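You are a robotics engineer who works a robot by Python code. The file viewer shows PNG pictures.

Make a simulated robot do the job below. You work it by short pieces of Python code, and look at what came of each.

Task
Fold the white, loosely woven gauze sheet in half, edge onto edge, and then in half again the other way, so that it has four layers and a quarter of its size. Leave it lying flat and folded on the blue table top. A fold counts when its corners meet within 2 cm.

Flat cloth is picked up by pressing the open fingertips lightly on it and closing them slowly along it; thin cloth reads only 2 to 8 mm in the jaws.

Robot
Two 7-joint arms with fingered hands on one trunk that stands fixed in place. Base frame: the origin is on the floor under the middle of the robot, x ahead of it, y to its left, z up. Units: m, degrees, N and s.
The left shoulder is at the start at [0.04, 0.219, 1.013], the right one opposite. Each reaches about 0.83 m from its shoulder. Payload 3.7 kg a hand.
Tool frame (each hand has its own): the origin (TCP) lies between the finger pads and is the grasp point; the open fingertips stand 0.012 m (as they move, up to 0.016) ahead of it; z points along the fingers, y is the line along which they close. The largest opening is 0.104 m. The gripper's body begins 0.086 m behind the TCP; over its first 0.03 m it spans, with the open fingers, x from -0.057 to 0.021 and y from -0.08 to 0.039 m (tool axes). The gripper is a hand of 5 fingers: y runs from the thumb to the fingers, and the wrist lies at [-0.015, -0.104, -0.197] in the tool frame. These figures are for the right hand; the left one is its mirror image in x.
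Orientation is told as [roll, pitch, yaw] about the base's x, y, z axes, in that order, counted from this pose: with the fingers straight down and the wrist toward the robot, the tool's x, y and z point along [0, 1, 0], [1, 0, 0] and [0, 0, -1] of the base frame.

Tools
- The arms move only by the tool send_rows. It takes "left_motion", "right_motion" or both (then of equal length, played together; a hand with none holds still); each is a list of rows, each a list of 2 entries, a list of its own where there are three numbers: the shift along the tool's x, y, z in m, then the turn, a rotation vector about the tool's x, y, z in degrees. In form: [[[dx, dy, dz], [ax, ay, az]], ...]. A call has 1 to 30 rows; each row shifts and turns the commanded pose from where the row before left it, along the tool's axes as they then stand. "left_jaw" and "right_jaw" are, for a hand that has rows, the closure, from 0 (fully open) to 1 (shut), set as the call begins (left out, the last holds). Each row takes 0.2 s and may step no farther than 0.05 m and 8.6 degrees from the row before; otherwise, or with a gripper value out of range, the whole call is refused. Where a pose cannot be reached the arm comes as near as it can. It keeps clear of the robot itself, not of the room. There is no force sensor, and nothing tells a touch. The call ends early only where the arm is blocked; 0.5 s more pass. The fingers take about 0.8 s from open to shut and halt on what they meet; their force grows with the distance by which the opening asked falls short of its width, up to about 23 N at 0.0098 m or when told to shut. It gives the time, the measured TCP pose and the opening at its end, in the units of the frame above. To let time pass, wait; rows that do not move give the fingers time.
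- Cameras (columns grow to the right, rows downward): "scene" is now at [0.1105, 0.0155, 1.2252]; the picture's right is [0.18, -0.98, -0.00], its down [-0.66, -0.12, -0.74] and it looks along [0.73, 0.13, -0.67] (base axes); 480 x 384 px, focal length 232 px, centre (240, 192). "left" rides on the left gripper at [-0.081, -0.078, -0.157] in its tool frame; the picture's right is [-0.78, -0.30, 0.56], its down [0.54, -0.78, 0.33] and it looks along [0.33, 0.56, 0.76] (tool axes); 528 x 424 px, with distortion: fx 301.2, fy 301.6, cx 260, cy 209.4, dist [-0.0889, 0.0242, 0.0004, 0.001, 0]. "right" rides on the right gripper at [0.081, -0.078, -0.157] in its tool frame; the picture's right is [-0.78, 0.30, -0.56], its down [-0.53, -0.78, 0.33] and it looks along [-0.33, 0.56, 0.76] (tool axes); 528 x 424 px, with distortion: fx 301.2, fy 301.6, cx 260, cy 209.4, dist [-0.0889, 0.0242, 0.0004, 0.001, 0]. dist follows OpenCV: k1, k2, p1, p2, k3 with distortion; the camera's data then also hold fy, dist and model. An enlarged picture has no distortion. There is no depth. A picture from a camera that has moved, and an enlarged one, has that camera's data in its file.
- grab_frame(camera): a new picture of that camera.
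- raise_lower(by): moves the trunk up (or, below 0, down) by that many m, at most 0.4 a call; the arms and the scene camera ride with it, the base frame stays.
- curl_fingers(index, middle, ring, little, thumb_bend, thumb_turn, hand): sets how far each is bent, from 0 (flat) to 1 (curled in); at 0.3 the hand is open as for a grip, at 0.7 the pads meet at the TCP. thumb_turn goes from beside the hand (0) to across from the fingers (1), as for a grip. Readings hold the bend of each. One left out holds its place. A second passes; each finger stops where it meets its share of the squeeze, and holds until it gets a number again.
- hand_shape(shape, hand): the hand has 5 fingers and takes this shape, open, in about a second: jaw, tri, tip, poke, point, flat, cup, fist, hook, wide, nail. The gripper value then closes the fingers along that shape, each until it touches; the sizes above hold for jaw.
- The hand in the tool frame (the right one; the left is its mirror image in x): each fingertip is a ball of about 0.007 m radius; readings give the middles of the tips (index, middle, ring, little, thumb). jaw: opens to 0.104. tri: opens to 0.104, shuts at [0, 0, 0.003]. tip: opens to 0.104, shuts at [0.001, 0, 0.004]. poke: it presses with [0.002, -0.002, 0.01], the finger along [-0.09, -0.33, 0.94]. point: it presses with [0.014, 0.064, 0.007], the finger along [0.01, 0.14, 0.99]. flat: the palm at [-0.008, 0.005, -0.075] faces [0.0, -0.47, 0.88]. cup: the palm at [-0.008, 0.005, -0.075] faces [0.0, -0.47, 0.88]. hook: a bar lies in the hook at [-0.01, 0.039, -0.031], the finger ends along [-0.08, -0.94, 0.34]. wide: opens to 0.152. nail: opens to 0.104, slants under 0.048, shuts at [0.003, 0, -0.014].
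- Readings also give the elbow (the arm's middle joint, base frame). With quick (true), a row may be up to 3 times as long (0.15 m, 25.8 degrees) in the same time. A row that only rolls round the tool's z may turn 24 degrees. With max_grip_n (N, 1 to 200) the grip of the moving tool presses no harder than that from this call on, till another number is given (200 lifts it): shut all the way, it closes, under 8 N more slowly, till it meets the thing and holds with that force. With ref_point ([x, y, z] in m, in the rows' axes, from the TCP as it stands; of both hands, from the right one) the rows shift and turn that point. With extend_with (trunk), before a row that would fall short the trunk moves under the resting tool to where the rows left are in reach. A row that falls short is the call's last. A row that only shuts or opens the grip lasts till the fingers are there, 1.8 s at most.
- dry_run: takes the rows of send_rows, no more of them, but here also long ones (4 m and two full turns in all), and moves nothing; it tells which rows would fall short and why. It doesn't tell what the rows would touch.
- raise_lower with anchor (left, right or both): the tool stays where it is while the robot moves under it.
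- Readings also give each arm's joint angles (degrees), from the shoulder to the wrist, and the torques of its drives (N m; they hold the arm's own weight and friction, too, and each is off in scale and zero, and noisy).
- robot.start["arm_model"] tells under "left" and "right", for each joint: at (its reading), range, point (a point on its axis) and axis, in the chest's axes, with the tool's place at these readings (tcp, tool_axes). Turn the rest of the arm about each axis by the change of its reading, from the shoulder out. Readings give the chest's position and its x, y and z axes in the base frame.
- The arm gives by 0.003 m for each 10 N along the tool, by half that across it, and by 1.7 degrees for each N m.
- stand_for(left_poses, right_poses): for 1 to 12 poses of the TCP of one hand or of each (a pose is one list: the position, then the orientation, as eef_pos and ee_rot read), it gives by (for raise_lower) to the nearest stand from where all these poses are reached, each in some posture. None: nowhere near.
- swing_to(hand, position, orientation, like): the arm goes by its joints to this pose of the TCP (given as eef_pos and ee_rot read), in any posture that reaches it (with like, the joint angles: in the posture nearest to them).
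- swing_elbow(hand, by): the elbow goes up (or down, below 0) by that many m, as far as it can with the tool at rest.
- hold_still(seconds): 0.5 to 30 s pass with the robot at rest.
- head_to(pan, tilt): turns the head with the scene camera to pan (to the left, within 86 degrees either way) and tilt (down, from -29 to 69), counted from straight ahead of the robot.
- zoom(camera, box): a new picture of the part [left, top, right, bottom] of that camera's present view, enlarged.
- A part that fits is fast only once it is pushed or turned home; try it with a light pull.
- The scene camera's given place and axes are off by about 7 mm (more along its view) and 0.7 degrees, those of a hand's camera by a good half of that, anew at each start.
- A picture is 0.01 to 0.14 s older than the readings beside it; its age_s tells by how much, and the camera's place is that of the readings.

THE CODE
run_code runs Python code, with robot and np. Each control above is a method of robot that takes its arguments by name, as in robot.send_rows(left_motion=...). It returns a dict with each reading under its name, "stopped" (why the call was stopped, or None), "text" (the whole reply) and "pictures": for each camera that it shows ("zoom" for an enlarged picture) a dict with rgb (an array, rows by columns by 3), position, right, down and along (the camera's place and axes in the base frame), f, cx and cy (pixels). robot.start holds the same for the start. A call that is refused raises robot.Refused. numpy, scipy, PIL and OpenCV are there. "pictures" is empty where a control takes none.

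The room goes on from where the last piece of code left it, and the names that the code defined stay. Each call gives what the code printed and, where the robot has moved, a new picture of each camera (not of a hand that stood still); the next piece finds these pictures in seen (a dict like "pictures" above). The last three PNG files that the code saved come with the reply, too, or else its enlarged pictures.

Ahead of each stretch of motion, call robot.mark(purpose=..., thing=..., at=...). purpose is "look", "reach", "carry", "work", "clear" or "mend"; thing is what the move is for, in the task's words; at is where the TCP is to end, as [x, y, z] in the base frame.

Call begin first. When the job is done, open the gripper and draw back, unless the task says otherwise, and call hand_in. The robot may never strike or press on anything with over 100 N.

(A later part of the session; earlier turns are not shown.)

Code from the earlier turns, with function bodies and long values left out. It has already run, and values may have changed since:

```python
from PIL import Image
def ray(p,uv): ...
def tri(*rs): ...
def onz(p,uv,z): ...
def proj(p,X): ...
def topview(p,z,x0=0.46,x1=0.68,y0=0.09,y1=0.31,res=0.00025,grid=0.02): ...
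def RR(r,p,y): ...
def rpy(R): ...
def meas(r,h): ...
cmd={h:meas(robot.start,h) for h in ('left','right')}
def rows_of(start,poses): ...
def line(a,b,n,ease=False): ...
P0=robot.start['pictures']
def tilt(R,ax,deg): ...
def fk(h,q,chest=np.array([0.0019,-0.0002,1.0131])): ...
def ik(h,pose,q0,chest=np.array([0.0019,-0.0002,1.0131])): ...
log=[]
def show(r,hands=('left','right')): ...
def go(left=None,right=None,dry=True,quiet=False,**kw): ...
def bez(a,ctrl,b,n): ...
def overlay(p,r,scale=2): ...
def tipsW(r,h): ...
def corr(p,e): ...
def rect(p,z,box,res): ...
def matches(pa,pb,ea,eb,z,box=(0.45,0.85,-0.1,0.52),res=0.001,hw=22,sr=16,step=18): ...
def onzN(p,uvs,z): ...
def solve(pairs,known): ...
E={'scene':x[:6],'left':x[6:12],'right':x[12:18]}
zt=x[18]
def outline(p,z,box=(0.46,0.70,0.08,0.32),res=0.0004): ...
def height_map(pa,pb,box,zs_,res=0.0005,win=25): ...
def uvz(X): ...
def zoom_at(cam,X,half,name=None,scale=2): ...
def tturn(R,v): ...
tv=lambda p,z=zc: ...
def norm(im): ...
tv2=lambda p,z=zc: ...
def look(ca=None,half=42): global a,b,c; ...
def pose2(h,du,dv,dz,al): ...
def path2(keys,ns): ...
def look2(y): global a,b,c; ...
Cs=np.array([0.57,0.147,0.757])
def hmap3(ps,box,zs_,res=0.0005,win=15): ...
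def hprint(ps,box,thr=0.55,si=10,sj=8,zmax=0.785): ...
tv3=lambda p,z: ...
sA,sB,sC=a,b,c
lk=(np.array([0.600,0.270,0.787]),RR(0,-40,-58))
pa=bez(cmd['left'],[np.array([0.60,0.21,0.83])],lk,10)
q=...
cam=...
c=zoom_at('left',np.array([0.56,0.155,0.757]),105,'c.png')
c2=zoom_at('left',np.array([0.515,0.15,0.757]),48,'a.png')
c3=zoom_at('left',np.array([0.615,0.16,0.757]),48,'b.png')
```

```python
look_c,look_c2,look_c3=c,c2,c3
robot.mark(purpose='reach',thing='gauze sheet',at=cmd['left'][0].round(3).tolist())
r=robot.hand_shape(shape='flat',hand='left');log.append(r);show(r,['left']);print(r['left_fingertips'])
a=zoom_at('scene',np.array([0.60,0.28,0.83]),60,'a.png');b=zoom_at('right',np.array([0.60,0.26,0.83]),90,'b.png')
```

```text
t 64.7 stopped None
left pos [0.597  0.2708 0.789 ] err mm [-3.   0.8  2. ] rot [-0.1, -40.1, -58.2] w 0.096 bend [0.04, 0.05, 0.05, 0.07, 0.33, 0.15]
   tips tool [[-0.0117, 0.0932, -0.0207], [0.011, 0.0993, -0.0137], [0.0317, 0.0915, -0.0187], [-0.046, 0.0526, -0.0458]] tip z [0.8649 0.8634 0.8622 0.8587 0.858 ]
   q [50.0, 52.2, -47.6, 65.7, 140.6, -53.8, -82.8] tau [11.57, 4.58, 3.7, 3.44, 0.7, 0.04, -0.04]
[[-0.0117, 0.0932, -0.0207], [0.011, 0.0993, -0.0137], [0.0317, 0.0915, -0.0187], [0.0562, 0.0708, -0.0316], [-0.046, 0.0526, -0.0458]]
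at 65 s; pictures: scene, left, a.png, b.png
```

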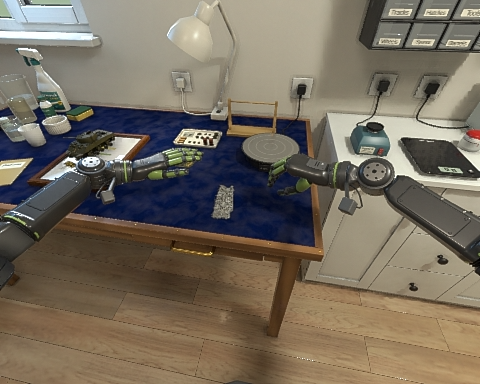

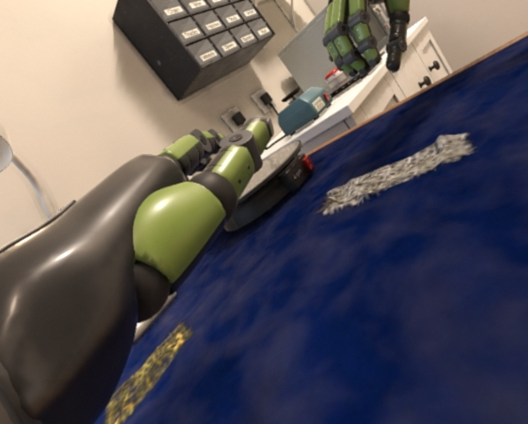

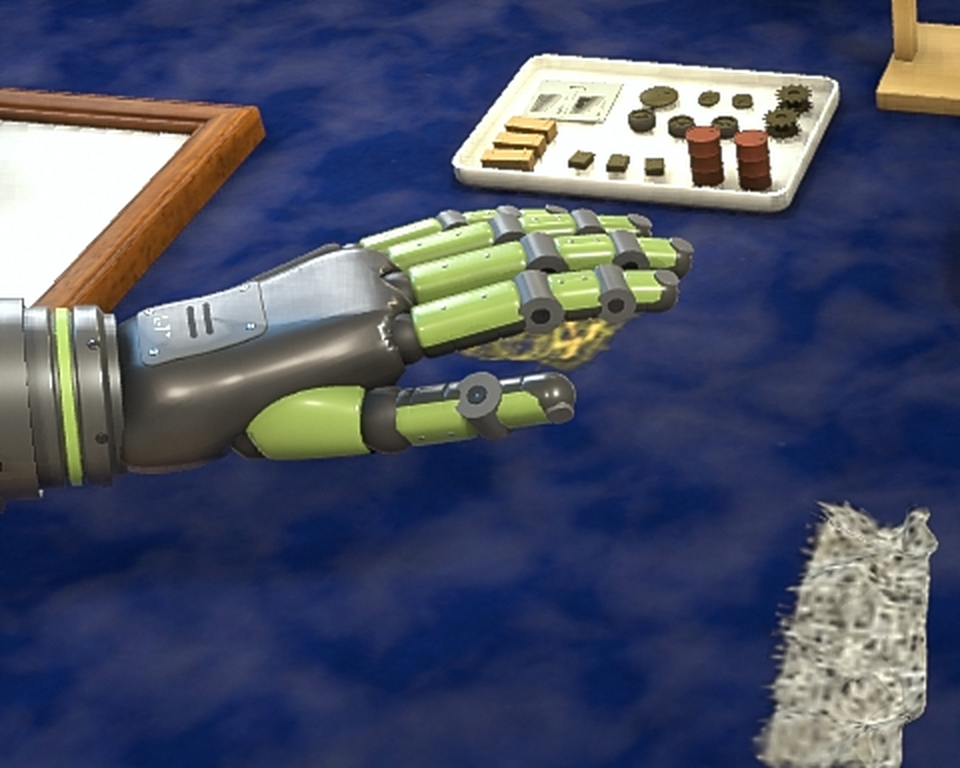

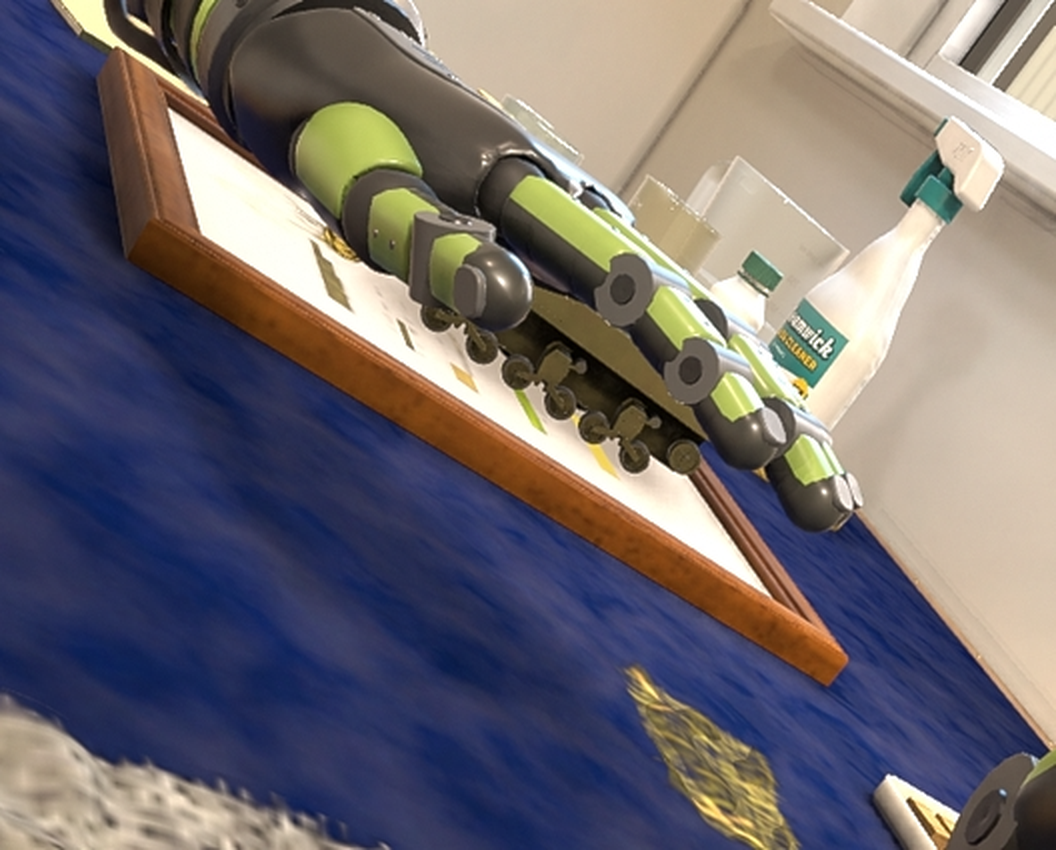

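```python
FT=np.array(r['left_fingertips'])
Rp=RR(0,-22,-94);fw=np.array([np.cos(np.radians(-94)),np.sin(np.radians(-94)),0])
for sg in (2,-2):
    Rt=tilt(Rp,fw,sg);print(sg,((FT-FT[0])@Rt.T*1000).round(1).tolist())
Rp=tilt(Rp,fw,-2) if ((FT-FT[0])@tilt(Rp,fw,-2).T)[2,2]>((FT-FT[0])@tilt(Rp,fw,2).T)[2,2] else tilt(Rp,fw,2)
cmd['left']=meas(r,'left')
def flatpose(x,y,h,R=None): 
    R=Rp if R is None else R
    return (np.array([x,y,zt+0.007+h])-R@FT[0],R)
x0,y0=0.5135,0.147
pre=flatpose(x0,y0+0.005,0.021)
print(pre[0],cmd['left'][0])
pa=bez(cmd['left'],[np.array([0.55,0.255,0.765])],pre,9)
pa+=[flatpose(x0,y0+0.002,0.017),flatpose(x0,y0-0.002,0.014),flatpose(x0+0.0003,y0-0.006,0.012),flatpose(x0+0.0006,y0-0.010,0.010),flatpose(x0+0.001,y0-0.014,0.008)]
for p,R in pa: print(p.round(3),((p+FT@R.T)[:,2]-zt).round(3),'thenar',round((p+R@[-0.02,-0.02,-0.09])[2]-zt-0.02,3),'flange',round((p+R@[0.015,-0.088,-0.115])[2]-zt,3))
print(robot.dry_run(left_motion=rows_of(cmd['left'],pa))['text'])
```

```text
2 [[0.0, 0.0, 0.0], [22.2, -9.9, -3.4], [43.4, -2.2, -1.0], [69.4, 20.1, 4.1], [-31.2, 49.3, 6.9]]
-2 [[0.0, 0.0, 0.0], [21.9, -9.8, -5.0], [43.2, -2.2, -4.0], [69.5, 20.1, -0.7], [-30.6, 49.3, 9.3]]
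[0.5325 0.2295 0.725 ] [0.597  0.2708 0.789 ]
[0.59  0.268 0.785] [0.109 0.107 0.107 0.104 0.103] thenar 0.072 flange 0.069
[0.581 0.265 0.78 ] [0.101 0.1   0.1   0.098 0.096] thenar 0.069 flange 0.068
[0.571 0.26  0.773] [0.092 0.091 0.091 0.09  0.089] thenar 0.064 flange 0.067
[0.562 0.255 0.765] [0.082 0.08  0.081 0.081 0.08 ] thenar 0.059 flange 0.065
[0.553 0.25  0.757] [0.07  0.068 0.069 0.071 0.07 ] thenar 0.053 flange 0.062
[0.546 0.244 0.748] [0.058 0.056 0.057 0.06  0.06 ] thenar 0.047 flange 0.059
[0.54  0.239 0.739] [0.047 0.044 0.046 0.05  0.05 ] thenar 0.04 flange 0.055
[0.536 0.234 0.731] [0.036 0.033 0.035 0.04  0.042] thenar 0.034 flange 0.052
[0.533 0.23  0.725] [0.028 0.025 0.027 0.032 0.035] thenar 0.03 flange 0.048
[0.533 0.227 0.721] [0.024 0.021 0.023 0.028 0.031] thenar 0.026 flange 0.044
[0.533 0.223 0.718] [0.021 0.018 0.02  0.025 0.028] thenar 0.023 flange 0.041
[0.533 0.219 0.716] [0.019 0.016 0.018 0.023 0.026] thenar 0.021 flange 0.039
[0.533 0.215 0.714] [0.017 0.014 0.016 0.021 0.024] thenar 0.019 flange 0.037
[0.534 0.211 0.712] [0.015 0.012 0.014 0.019 0.022] thenar 0.017 flange 0.035
every row is in reach
left fingertips at the last pose, as now bent (base frame): [[0.516, 0.132, 0.764], [0.539, 0.122, 0.76], [0.56, 0.129, 0.763], [0.586, 0.152, 0.768], [0.485, 0.18, 0.772]]
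at 65 s; pictures: scene
```

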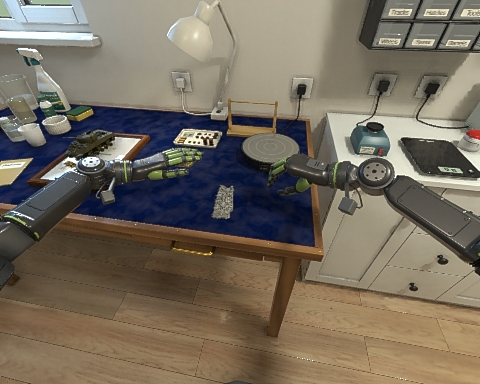

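```python
print(len(pa),cmd['left'][0],rpy(cmd['left'][1]),log[-1]['time_s'])
print(robot.dry_run(left_motion=[[[0,0,0],[0,0,0]]])['text'])
print(tipsW(log[-1],'left'))
a=zoom_at('scene',Cs,36,'a.png')
```

```text
14 [0.597  0.2708 0.789 ] [ -0.1 -40.1 -58.2] 64.7
every row is in reach
left fingertips at the last pose, as now bent (base frame): [[0.619, 0.215, 0.863], [0.644, 0.218, 0.861], [0.657, 0.237, 0.86], [0.664, 0.271, 0.858], [0.566, 0.236, 0.858]]
[[0.6176 0.2154 0.8649]
 [0.6418 0.2195 0.8634]
 [0.6545 0.2382 0.8622]
 [0.6627 0.2717 0.8587]
 [0.5636 0.2375 0.858 ]]
at 65 s; pictures: scene, a.png
```

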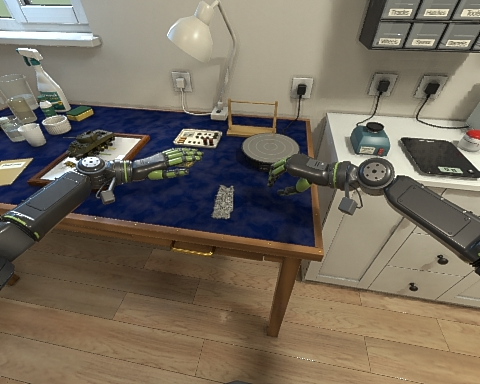

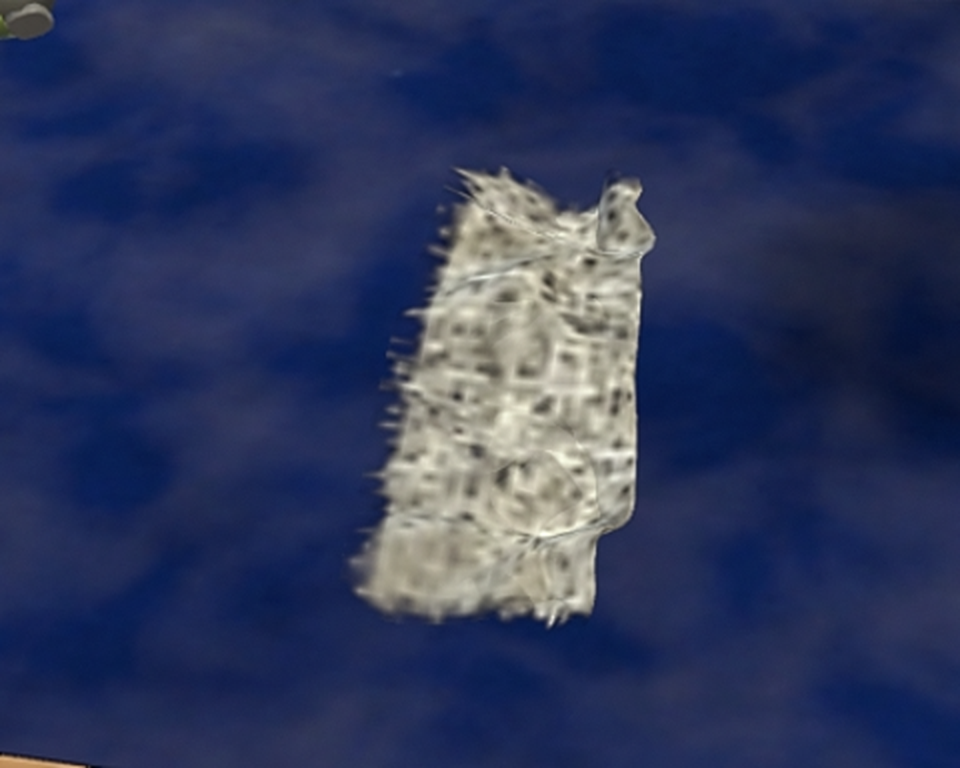

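```python
robot.mark(purpose='work',thing='gauze sheet',at=pa[-1][0].round(3).tolist())
r=go(pa,None,dry=False)
print((tipsW(r,'left')-[0,0,zt]).round(4))
a=zoom_at('scene',Cs,36,'a.png');b=zoom_at('right',Cs-[0.01,0.01,0],85,'b.png');c=zoom_at('left',np.array([0.53,0.145,0.755]),70,'c.png')
```

```text
t 67.9 stopped None
left pos [0.5356 0.2081 0.7103] err mm [ 2.1 -2.4 -1.7] rot [1.7, -21.9, -94.3] w 0.0 bend [0.0, 0.0, 0.0, 0.0, 0.7, 0.0]
   tips tool [[-0.0119, 0.0963, -0.0243], [0.0113, 0.1054, -0.019], [0.0334, 0.0979, -0.0235], [-0.0417, 0.0567, -0.0464]] tip z [0.7684 0.7675 0.7695 0.7732 0.7733]
   q [60.1, 39.8, -60.5, 54.5, 125.6, -80.7, -93.1] tau [12.87, 2.1, 3.07, 3.54, 0.74, -0.1, -0.03]
[[0.517  0.1288 0.0178]
 [0.5395 0.117  0.0169]
 [0.5621 0.1242 0.0189]
 [0.5853 0.1489 0.0226]
 [0.49   0.1757 0.0227]]
at 68 s; pictures: scene, left, a.png, b.png, c.png
```

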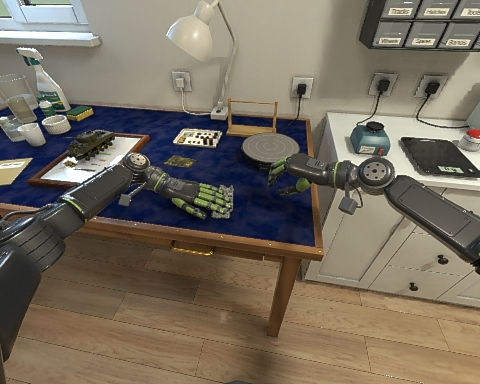

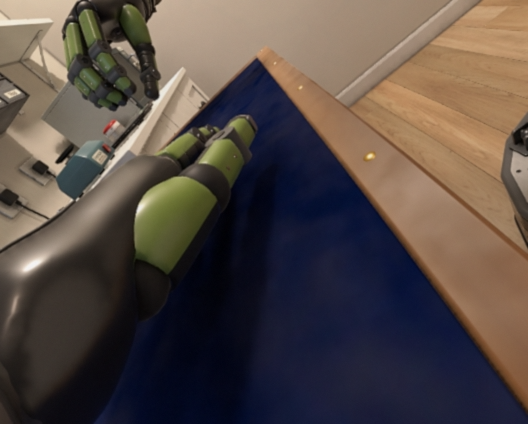

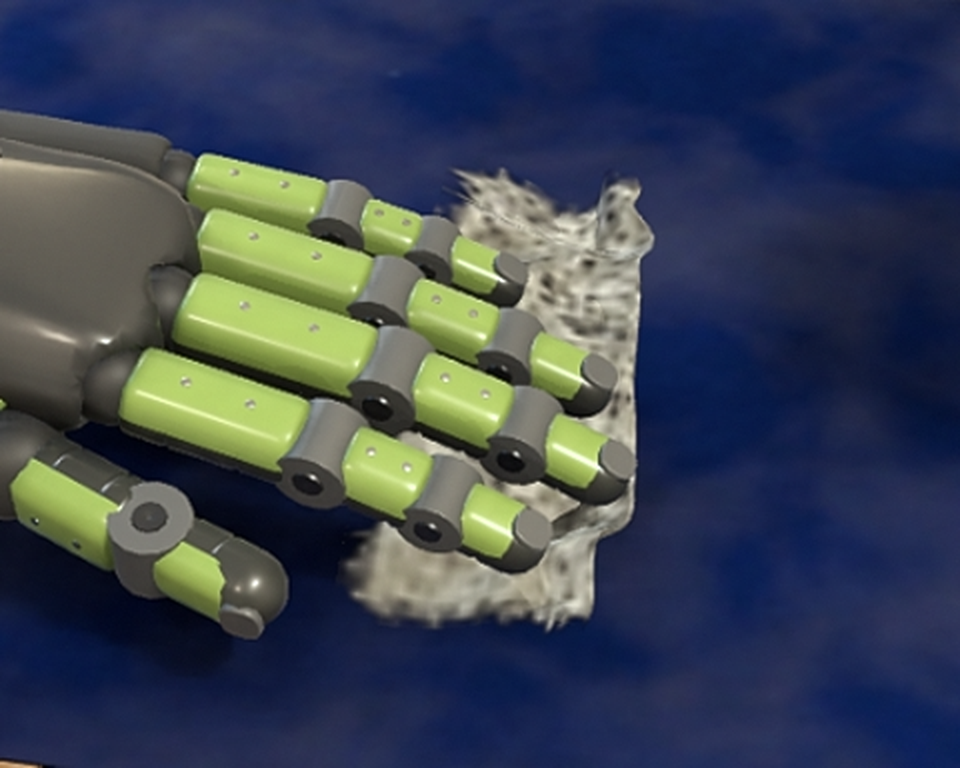

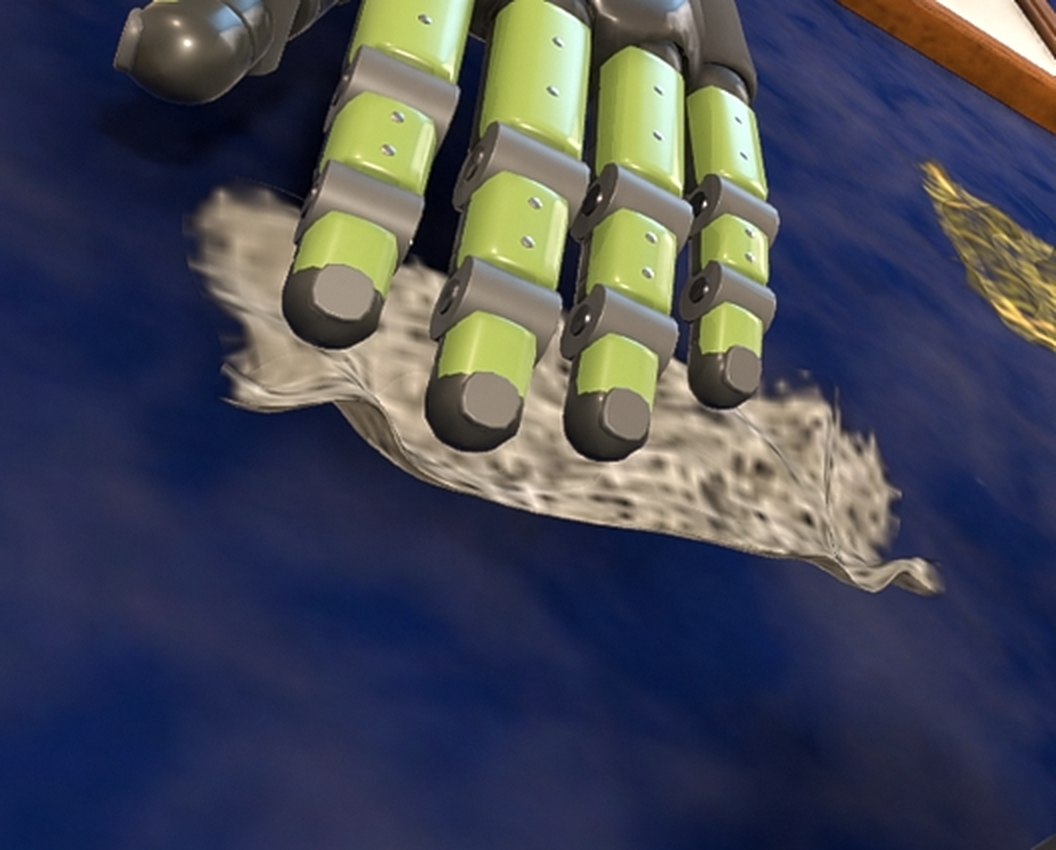

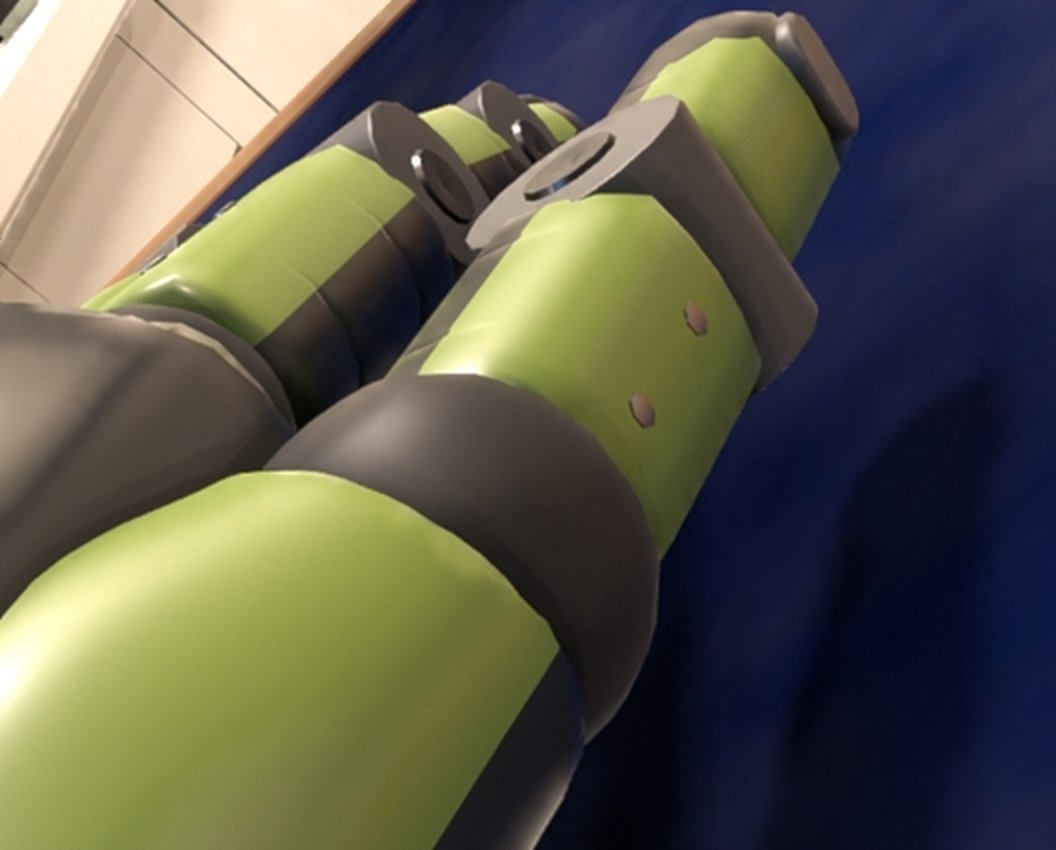

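```python
FT=np.array(r['left_fingertips'])
p0,Rq=cmd['left']
pa=[(p0+np.array(d)*0.001,Rq) for d in ((-2.5,-1,-1.2),(-3.5,-4,-2.4),(-3.5,-7.5,-3.6),(-3.3,-11,-4.9),(-3,-14.5,-6.3),(-2.8,-18,-7.8))]
robot.mark(purpose='work',thing='gauze sheet',at=pa[-1][0].round(3).tolist())
r=go(pa,None)
print((tipsW(r,'left')-[0,0,zt]).round(4))
a=zoom_at('scene',Cs-[0.0,0.01,0],36,'a.png');b=zoom_at('right',Cs-[0.01,0.02,0],85,'b.png')
```

```text
t 69.8 stopped None
left pos [0.5334 0.1904 0.7027] err mm [ 2.7 -2.1 -1.5] rot [1.7, -21.9, -94.4] w 0.0 bend [0.0, 0.0, 0.0, 0.0, 0.7, 0.0]
   tips tool [[-0.0119, 0.0963, -0.0243], [0.0113, 0.1054, -0.019], [0.0334, 0.0979, -0.0235], [-0.0417, 0.0567, -0.0464]] tip z [0.7608 0.7599 0.7619 0.7656 0.7657]
   q [58.9, 39.0, -60.4, 56.7, 124.8, -78.3, -91.9] tau [12.99, 2.49, 3.17, 3.32, 0.73, -0.12, -0.01]
[[0.5147 0.1112 0.0102]
 [0.5372 0.0993 0.0093]
 [0.5597 0.1064 0.0113]
 [0.583  0.1311 0.015 ]
 [0.4877 0.158  0.0151]]
at 70 s; pictures: scene, left, a.png, b.png
```

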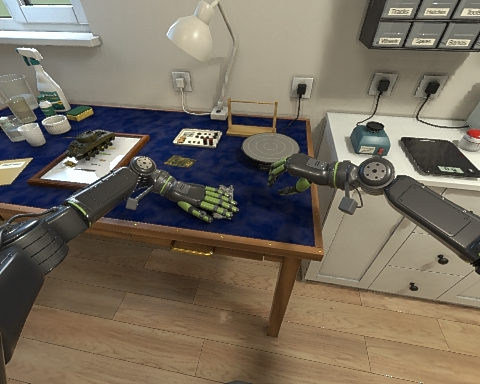

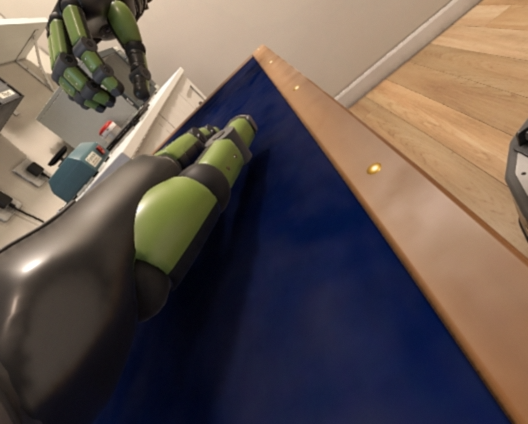

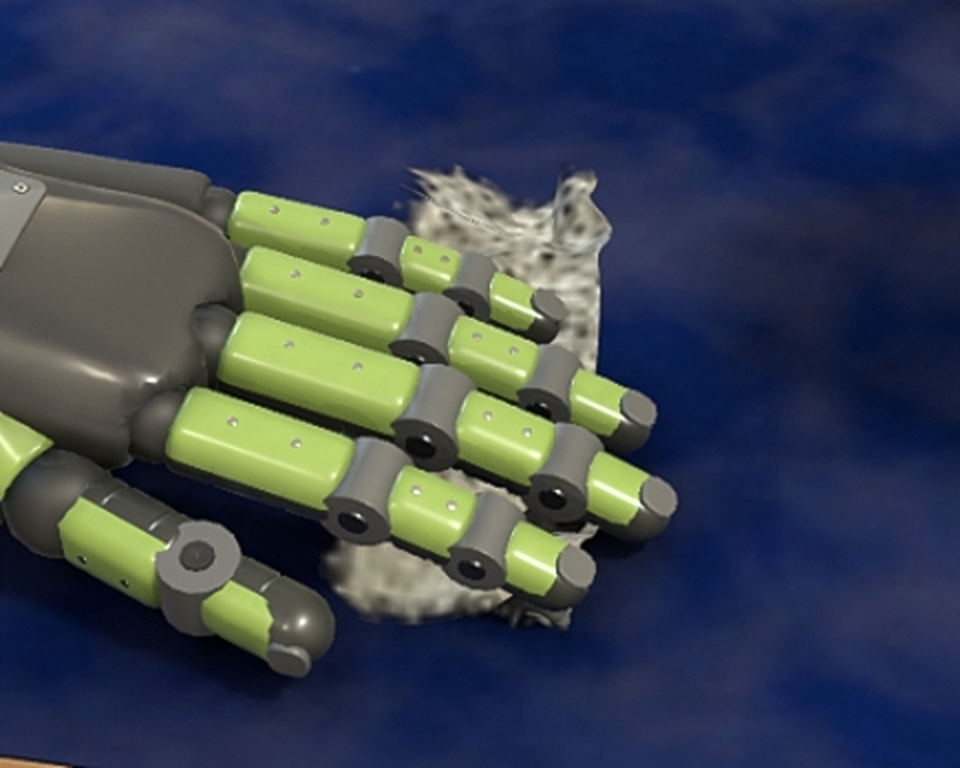

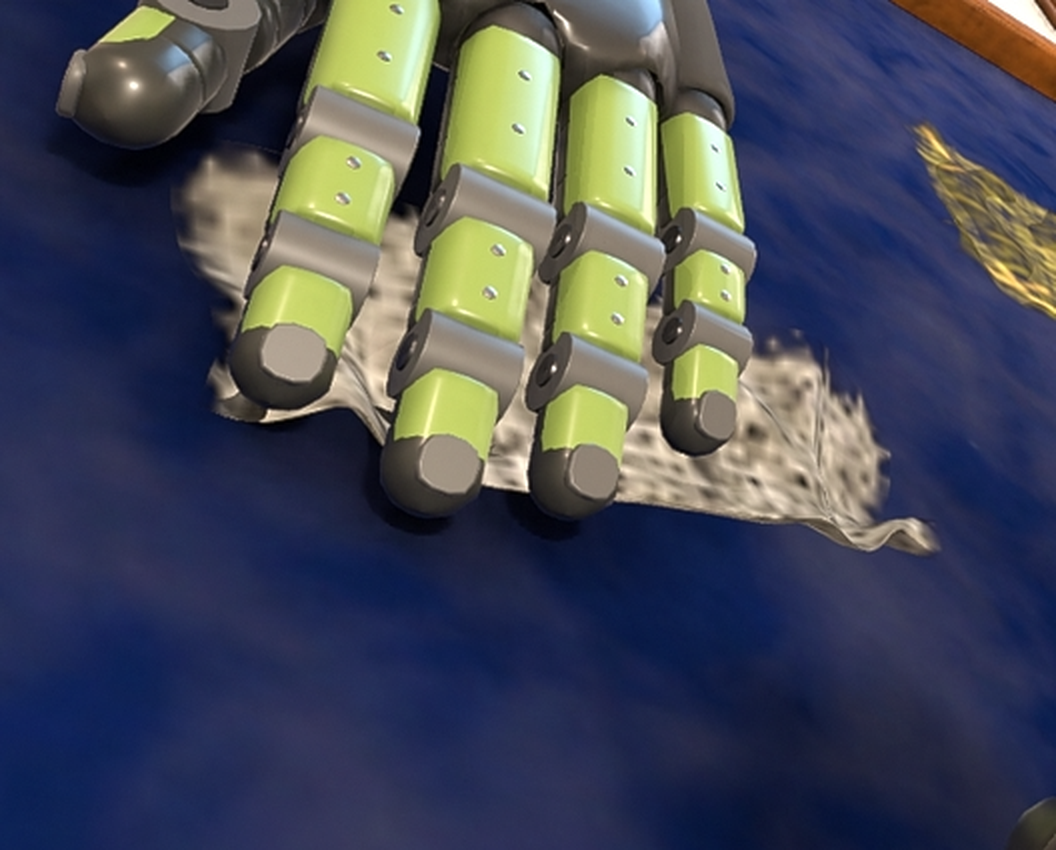

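```python
p0,Rq=cmd['left']
lk2=(np.array([0.585,0.235,0.768]),RR(0,-38,-64))
pa=[(p0+np.array([0,0,0.007]),Rq),(p0+np.array([0,0.002,0.016]),Rq)]
pa+=bez(pa[-1],[pa[-1][0]+np.array([0.005,0.01,0.025])],lk2,6)
robot.mark(purpose='clear',thing='gauze sheet',at=lk2[0].round(3).tolist())
r=go(pa,None)
c=zoom_at('left',np.array([0.56,0.15,0.757]),105,'c.png');c2=zoom_at('left',np.array([0.515,0.145,0.757]),48,'b.png');a=zoom_at('scene',Cs-[0,0.005,0],36,'a.png')
b=zoom_at('right',Cs-[0.0,0.005,0],85)
```

```text
t 72.0 stopped None
left pos [0.5855 0.2345 0.7671] err mm [ 0.5 -0.5 -0.9] rot [0.0, -38.0, -63.8] w 0.0 bend [0.0, 0.0, 0.0, 0.0, 0.7, 0.0]
   tips tool [[-0.0119, 0.0963, -0.0243], [0.0113, 0.1054, -0.019], [0.0334, 0.0979, -0.0235], [-0.0417, 0.0567, -0.0464]] tip z [0.8455 0.847  0.8459 0.8416 0.8386]
   q [50.7, 49.6, -50.6, 66.2, 138.9, -55.5, -83.6] tau [11.77, 4.26, 3.54, 4.08, 0.6, 0.08, -0.03]
at 72 s; pictures: scene, left, c.png, b.png, a.png
```

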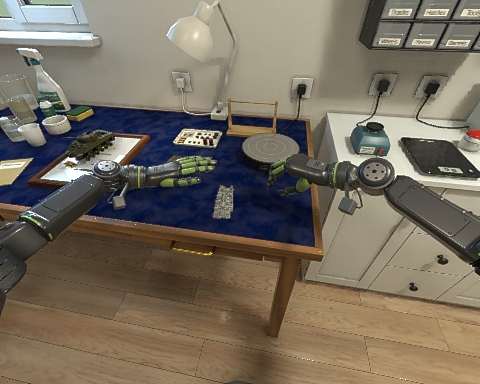

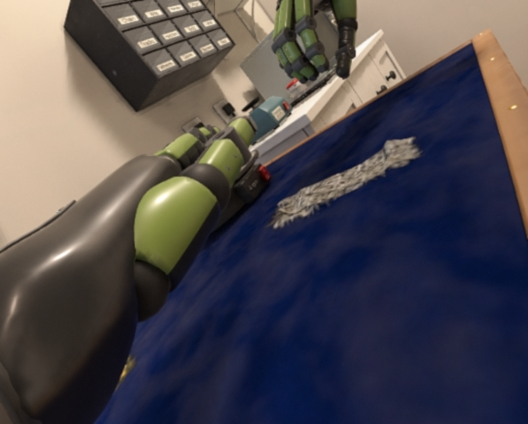

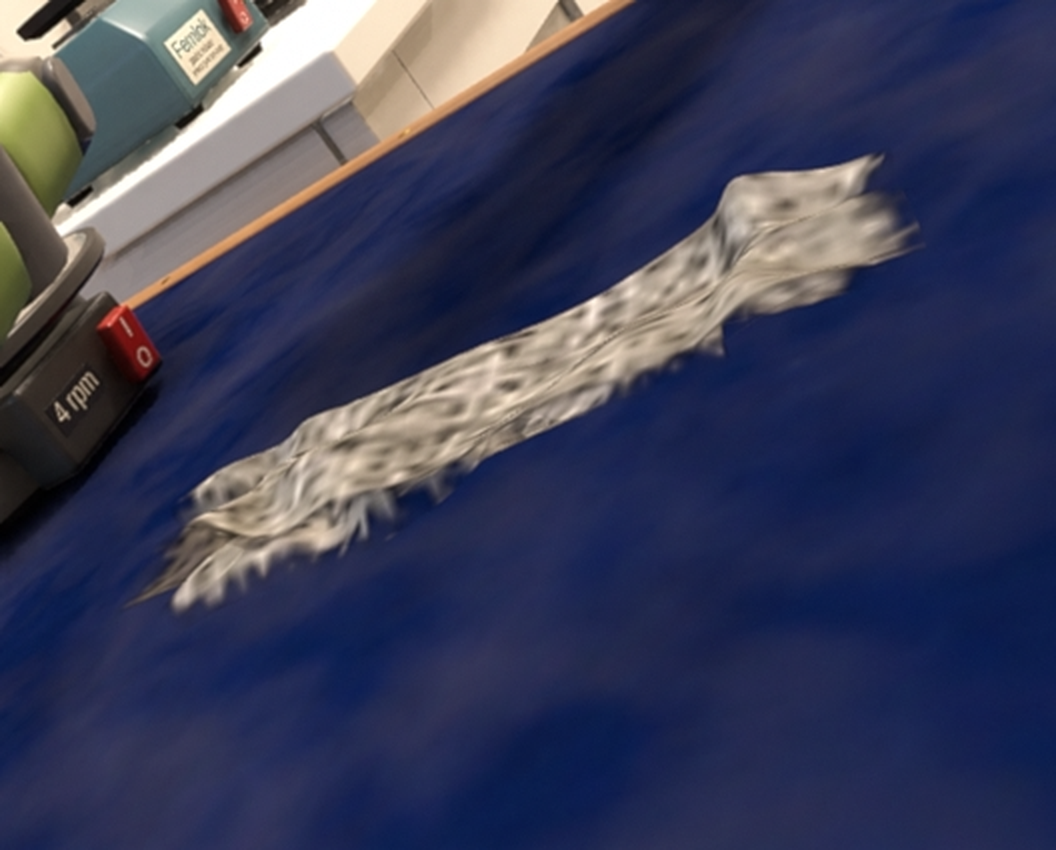

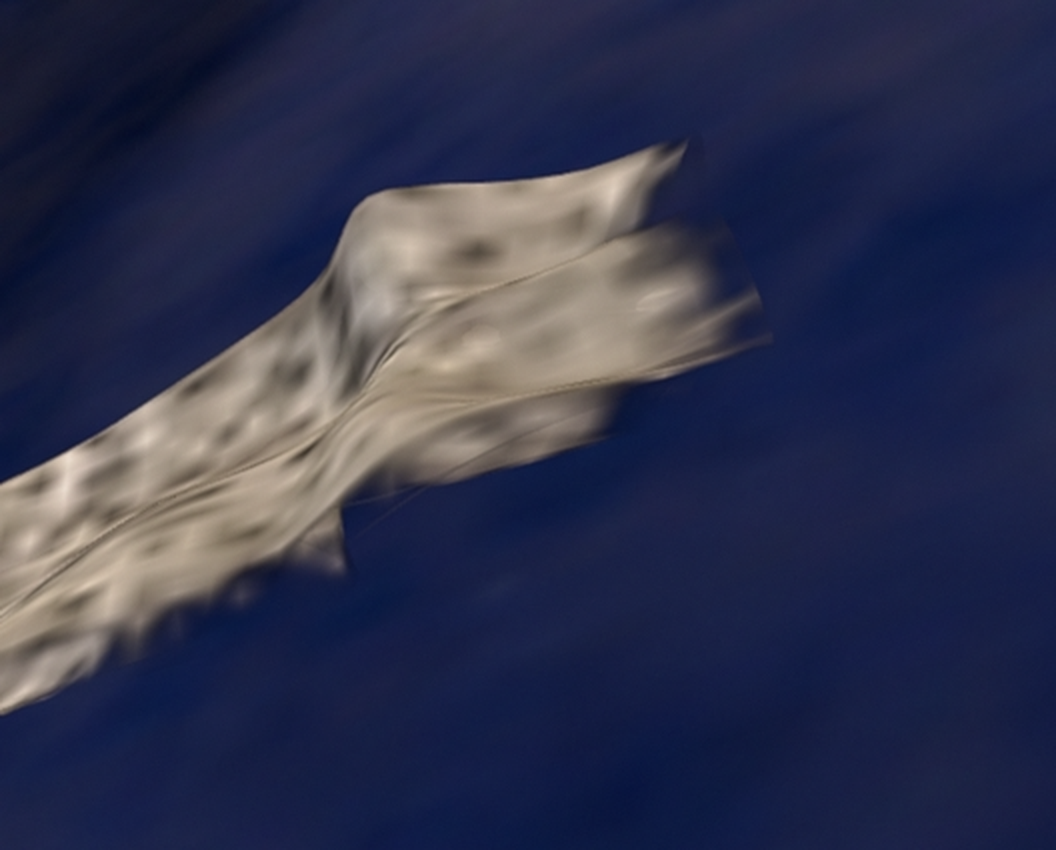

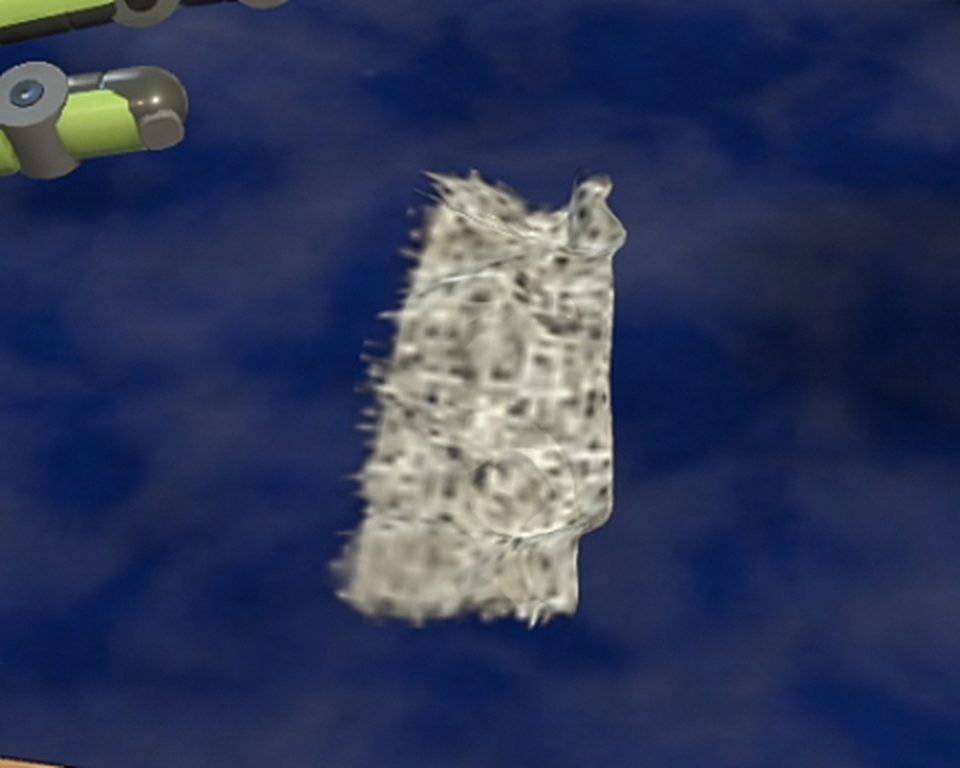

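```python
c3=zoom_at('left',np.array([0.615,0.16,0.757]),48)
print(c2['position'],look_c2['position'])
for nm,p,uv in (('near low',c2,(605,437)),('near low b',c2,(420,485)),('near low c',c2,(345,575)),('far low',c,(178,610)),('mid low',c,(520,440)),('mid low',c,(590,410))):
    print(nm,onz(p,np.array(uv)/2,zt+0.001),onz(p,np.array(uv)/2,zt+0.004),onz(p,np.array(uv)/2,zt+0.008))
print('near top mesh corner',tri(ray(c2,(772/2,341/2)),ray(look_c2,(815/2,328/2))),onz(c2,(772/2,341/2),zt+0.011),onz(c2,(772/2,341/2),zt+0.009))
print('near low',tri(ray(c2,(605/2,437/2)),ray(look_c2,(622/2,418/2))))
def enh(p,name,sc=2):
    im=p['rgb'].astype(np.float32)/255;im=np.clip(im**0.7*1.15,0,1)
    Image.fromarray((im*255).astype(np.uint8)).resize((im.shape[1]*sc,im.shape[0]*sc),Image.LANCZOS).save(name)
c4=zoom_at('left',np.array([0.515,0.148,0.756]),30);enh(c4,'a.png');enh(c3,'b.png')
hprint([a,b,c],(0.495,0.645,0.11,0.18),thr=0.5,si=16)
Image.fromarray(np.hstack([tv3(a,zt+0.009),tv3(c,zt+0.002),tv3(c,zt+0.010)])).save('top.png')
```

```text
[0.4489 0.3334 0.842 ] [0.4488 0.3573 0.8556]
near low [0.5135 0.1372 0.7516] [0.5114 0.1437 0.7546] [0.5085 0.1524 0.7586]
near low b [0.5265 0.1329 0.7516] [0.524  0.1396 0.7546] [0.5205 0.1485 0.7586]
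near low c [0.5305 0.1418 0.7516] [0.5278 0.1481 0.7546] [0.5241 0.1566 0.7586]
far low [0.6366 0.1553 0.7516] [0.6304 0.1612 0.7546] [0.6221 0.1691 0.7586]
mid low [0.5647 0.1422 0.7516] [0.5609 0.1485 0.7546] [0.5558 0.157  0.7586]
mid low [0.5522 0.1416 0.7516] [0.5488 0.148  0.7546] [0.5442 0.1565 0.7586]
near top mesh corner (array([0.4883, 0.1899, 0.7766]), [np.float64(0.0005530480037243463), np.float64(0.0005530480037243395)]) [0.4974 0.1555 0.7616] [0.4986 0.1511 0.7596]
near low (array([0.5035, 0.1689, 0.7655]), [np.float64(0.0007468051921085102), np.float64(0.0007468051921085999)])
       178  174  170  166  162  158  154  150  146  142  138  134  130  126  122  118  114
  643    .    .    .   16   26    8   14   13    .   29   11   12   11   11   11   32   -0
  635    .    .    .   14   14    8    8    3   12   12   12   12   12   11   11   11    .
  627    .    .    .    .    .    .    .    4    .    .    .    .    .    .    .   11   10
  619    .    7    .    .    .    .    .    .    .    .    .    .    .    .    .    .   10
  611    .    .    .   23   18   18    .    .    .    .    .    .    .    .    .   12   12
  603    .   30    .    .    .   12   -1    .   14    .    .    .   11   11   11   10   10
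  595    .    .    .   12   12    .    .    .   15    .    .   31    .    9    9    9    9
  587    .    .    0   14   14   14   15   15   15    .    .   11   10   10    .    9    9
  579   31    .   13   13   13   13   12   11   12   12    .    .   10   31    .    8    8
  571   34    .    .   12   12   11    9    9    9    9    9    9    9    9    9    .    7
  563    .    .    .    .   12   12    .    .    .    7    7    7    .    .    6    6    6
  555    .    .    .    .    .    .    .    .    .    .    .    .    5    5    4    5    6
  547    .   33    .    .   14    9    .    .    .   10    .    .    8    .    4    4    6
  539    2    .    .    .   13   13   13   13   11    .    .    9    .    .    .    .    .
  531   -1    .   12   12   12   12   11   11   11   10    9    .    .    .    .    .    .
  523   18   29    .    .    .    .    .    .   12    .    .    9    .    .    .    .    .
  515    .    .    .   13    .    .   14   14    .    9    9    9    9    9    .    .    .
  507    3   34    .    .    .   12   12   13    .    7    7    8    9    9    4    1    1
  499   -1   26    .   12   12   12   11   10    7    7    7    7    8   -0   -0   -1   -1
at 72 s; pictures: a.png, b.png, top.png
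```

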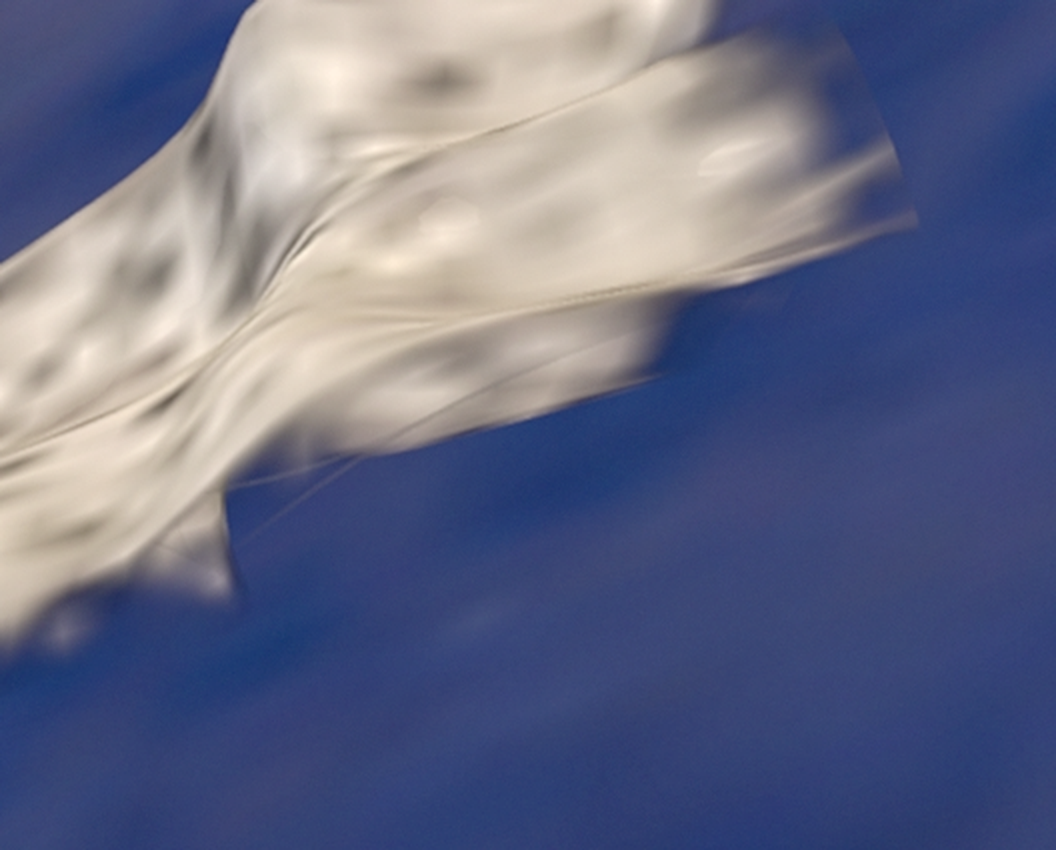

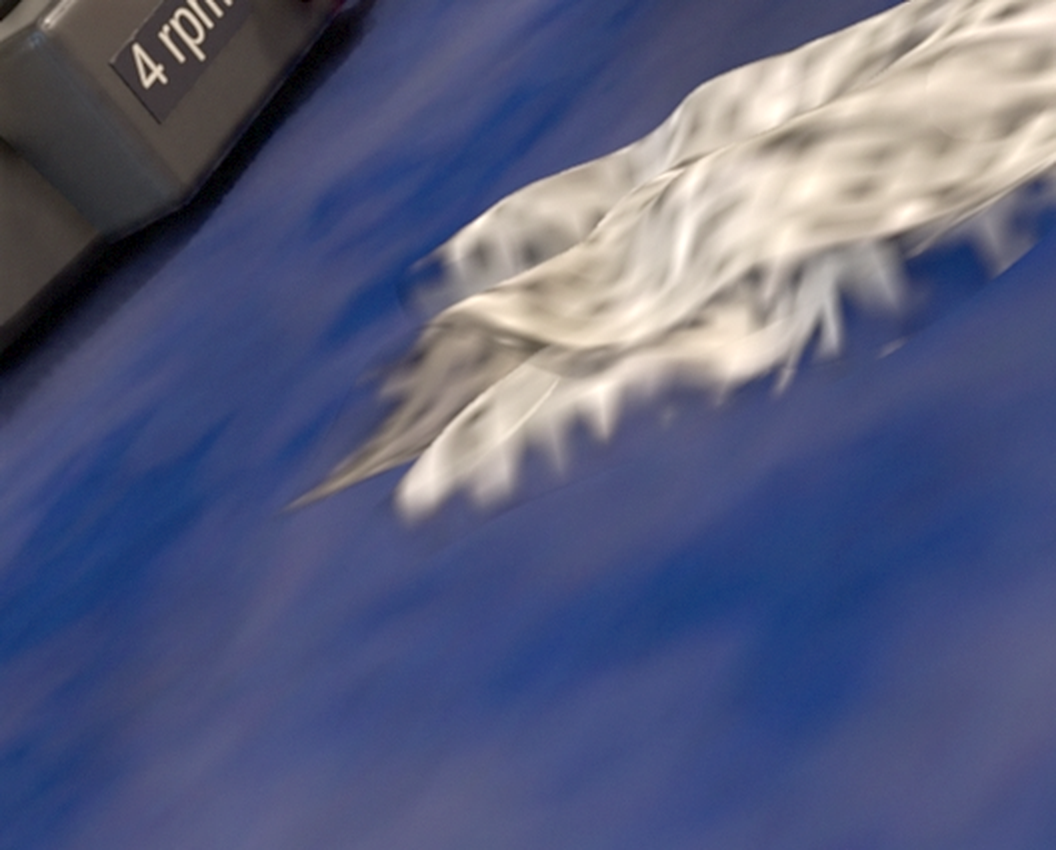

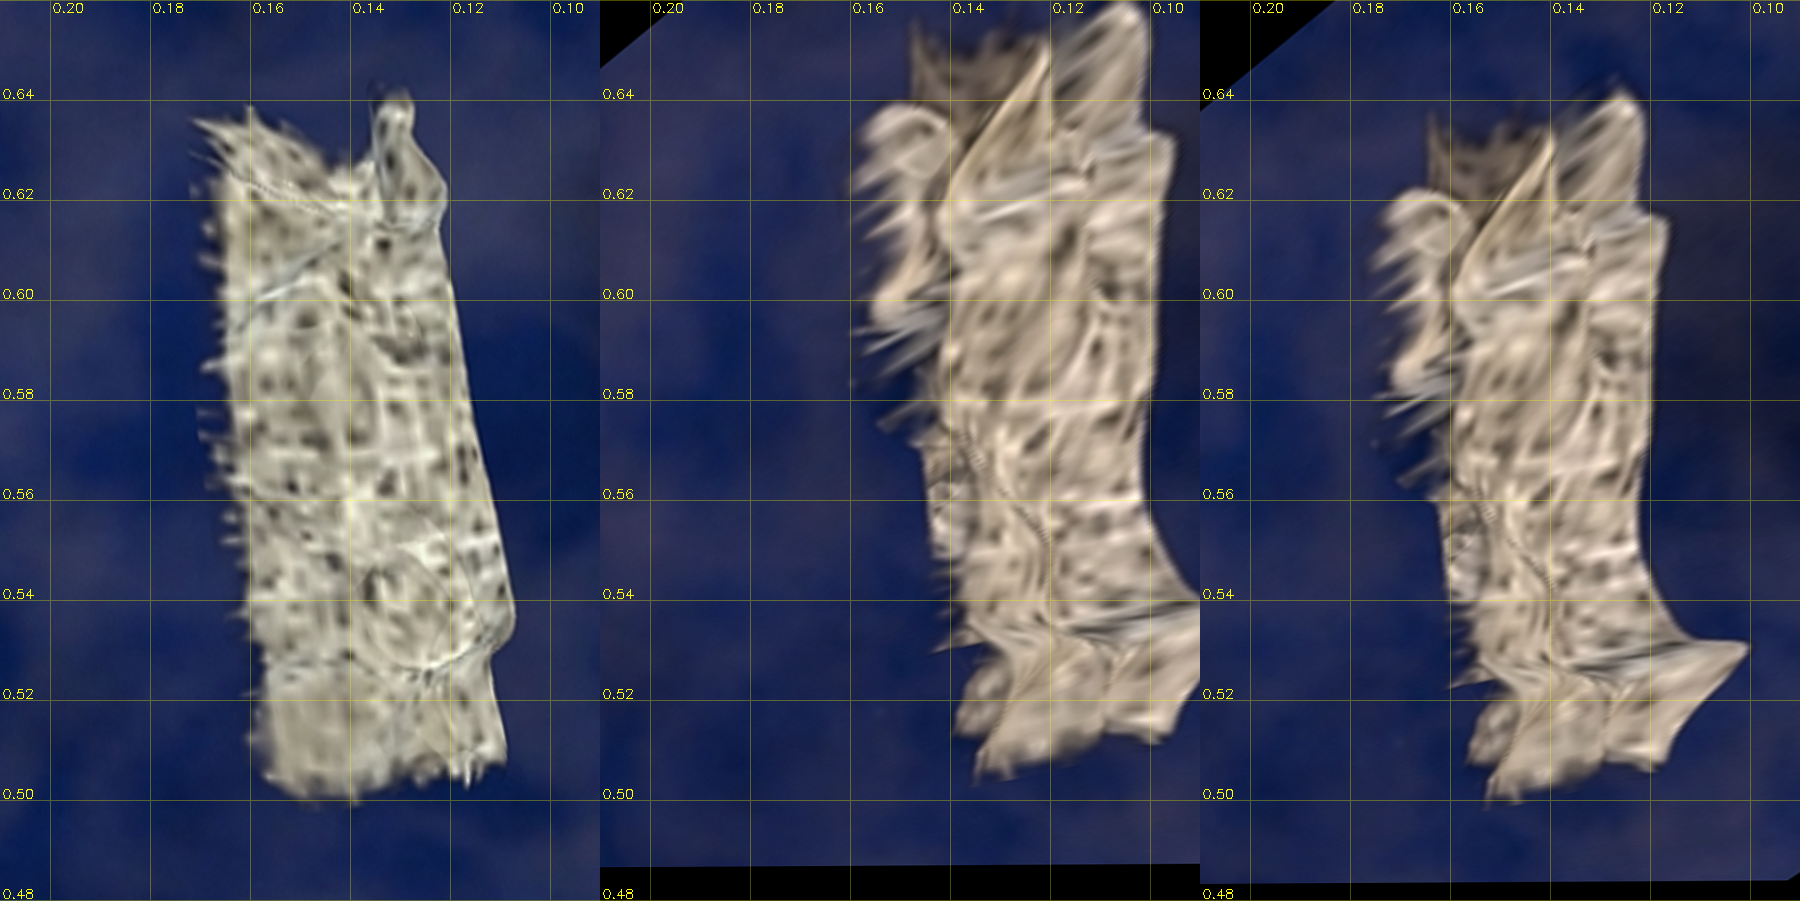

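```python
cmd['left']=meas(log[-1],'left')
fw=np.array([np.cos(np.radians(-88)),np.sin(np.radians(-88)),0])
Rp=tilt(RR(0,-22.5,-88),fw,1.3)
print(((FT-FT[0])@Rp.T*1000).round(1).tolist())
x0=0.5225
pre=flatpose(x0,0.143,0.019)
pa=bez(cmd['left'],[np.array([0.545,0.225,0.75])],pre,7)
pa+=[flatpose(x0,0.141,0.013),flatpose(x0,0.139,0.009),flatpose(x0,0.136,0.0065),flatpose(x0,0.133,0.004),flatpose(x0,0.130,0.002),flatpose(x0,0.129,0.0)]
robot.mark(purpose='mend',thing='gauze sheet',at=pa[-1][0].round(3).tolist())
r=go(pa,None)
print((tipsW(r,'left')-[0,0,zt]).round(4))
a=zoom_at('scene',Cs-[0.0,0.005,0],36,'a.png');b=zoom_at('right',Cs-[0.0,0.005,0],85,'b.png')
```

```text
[[0.0, 0.0, 0.0], [23.6, -9.6, -0.9], [45.3, -0.2, 0.9], [66.0, 26.7, 4.2], [-31.5, 44.0, 4.6]]
t 74.8 stopped None
left pos [0.5339 0.2089 0.6988] err mm [ 0.9 -0.2  0.2] rot [1.3, -22.6, -88.5] w 0.0 bend [0.0, 0.0, 0.0, 0.0, 0.7, 0.0]
   tips tool [[-0.0117, 0.0958, -0.0246], [0.0112, 0.1056, -0.0204], [0.0321, 0.0981, -0.0238], [-0.0417, 0.0567, -0.0464]] tip z [0.7581 0.7584 0.7591 0.762  0.7625]
   q [56.4, 42.2, -59.0, 58.6, 126.0, -74.7, -90.3] tau [12.18, 2.52, 3.45, 3.03, 0.75, -0.15, -0.03]
[[0.5237 0.1295 0.0075]
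 [0.547  0.1197 0.0078]
 [0.5676 0.1286 0.0085]
 [0.5896 0.1556 0.0114]
 [0.4921 0.1729 0.0119]]
at 75 s; pictures: scene, left, a.png, b.png
```

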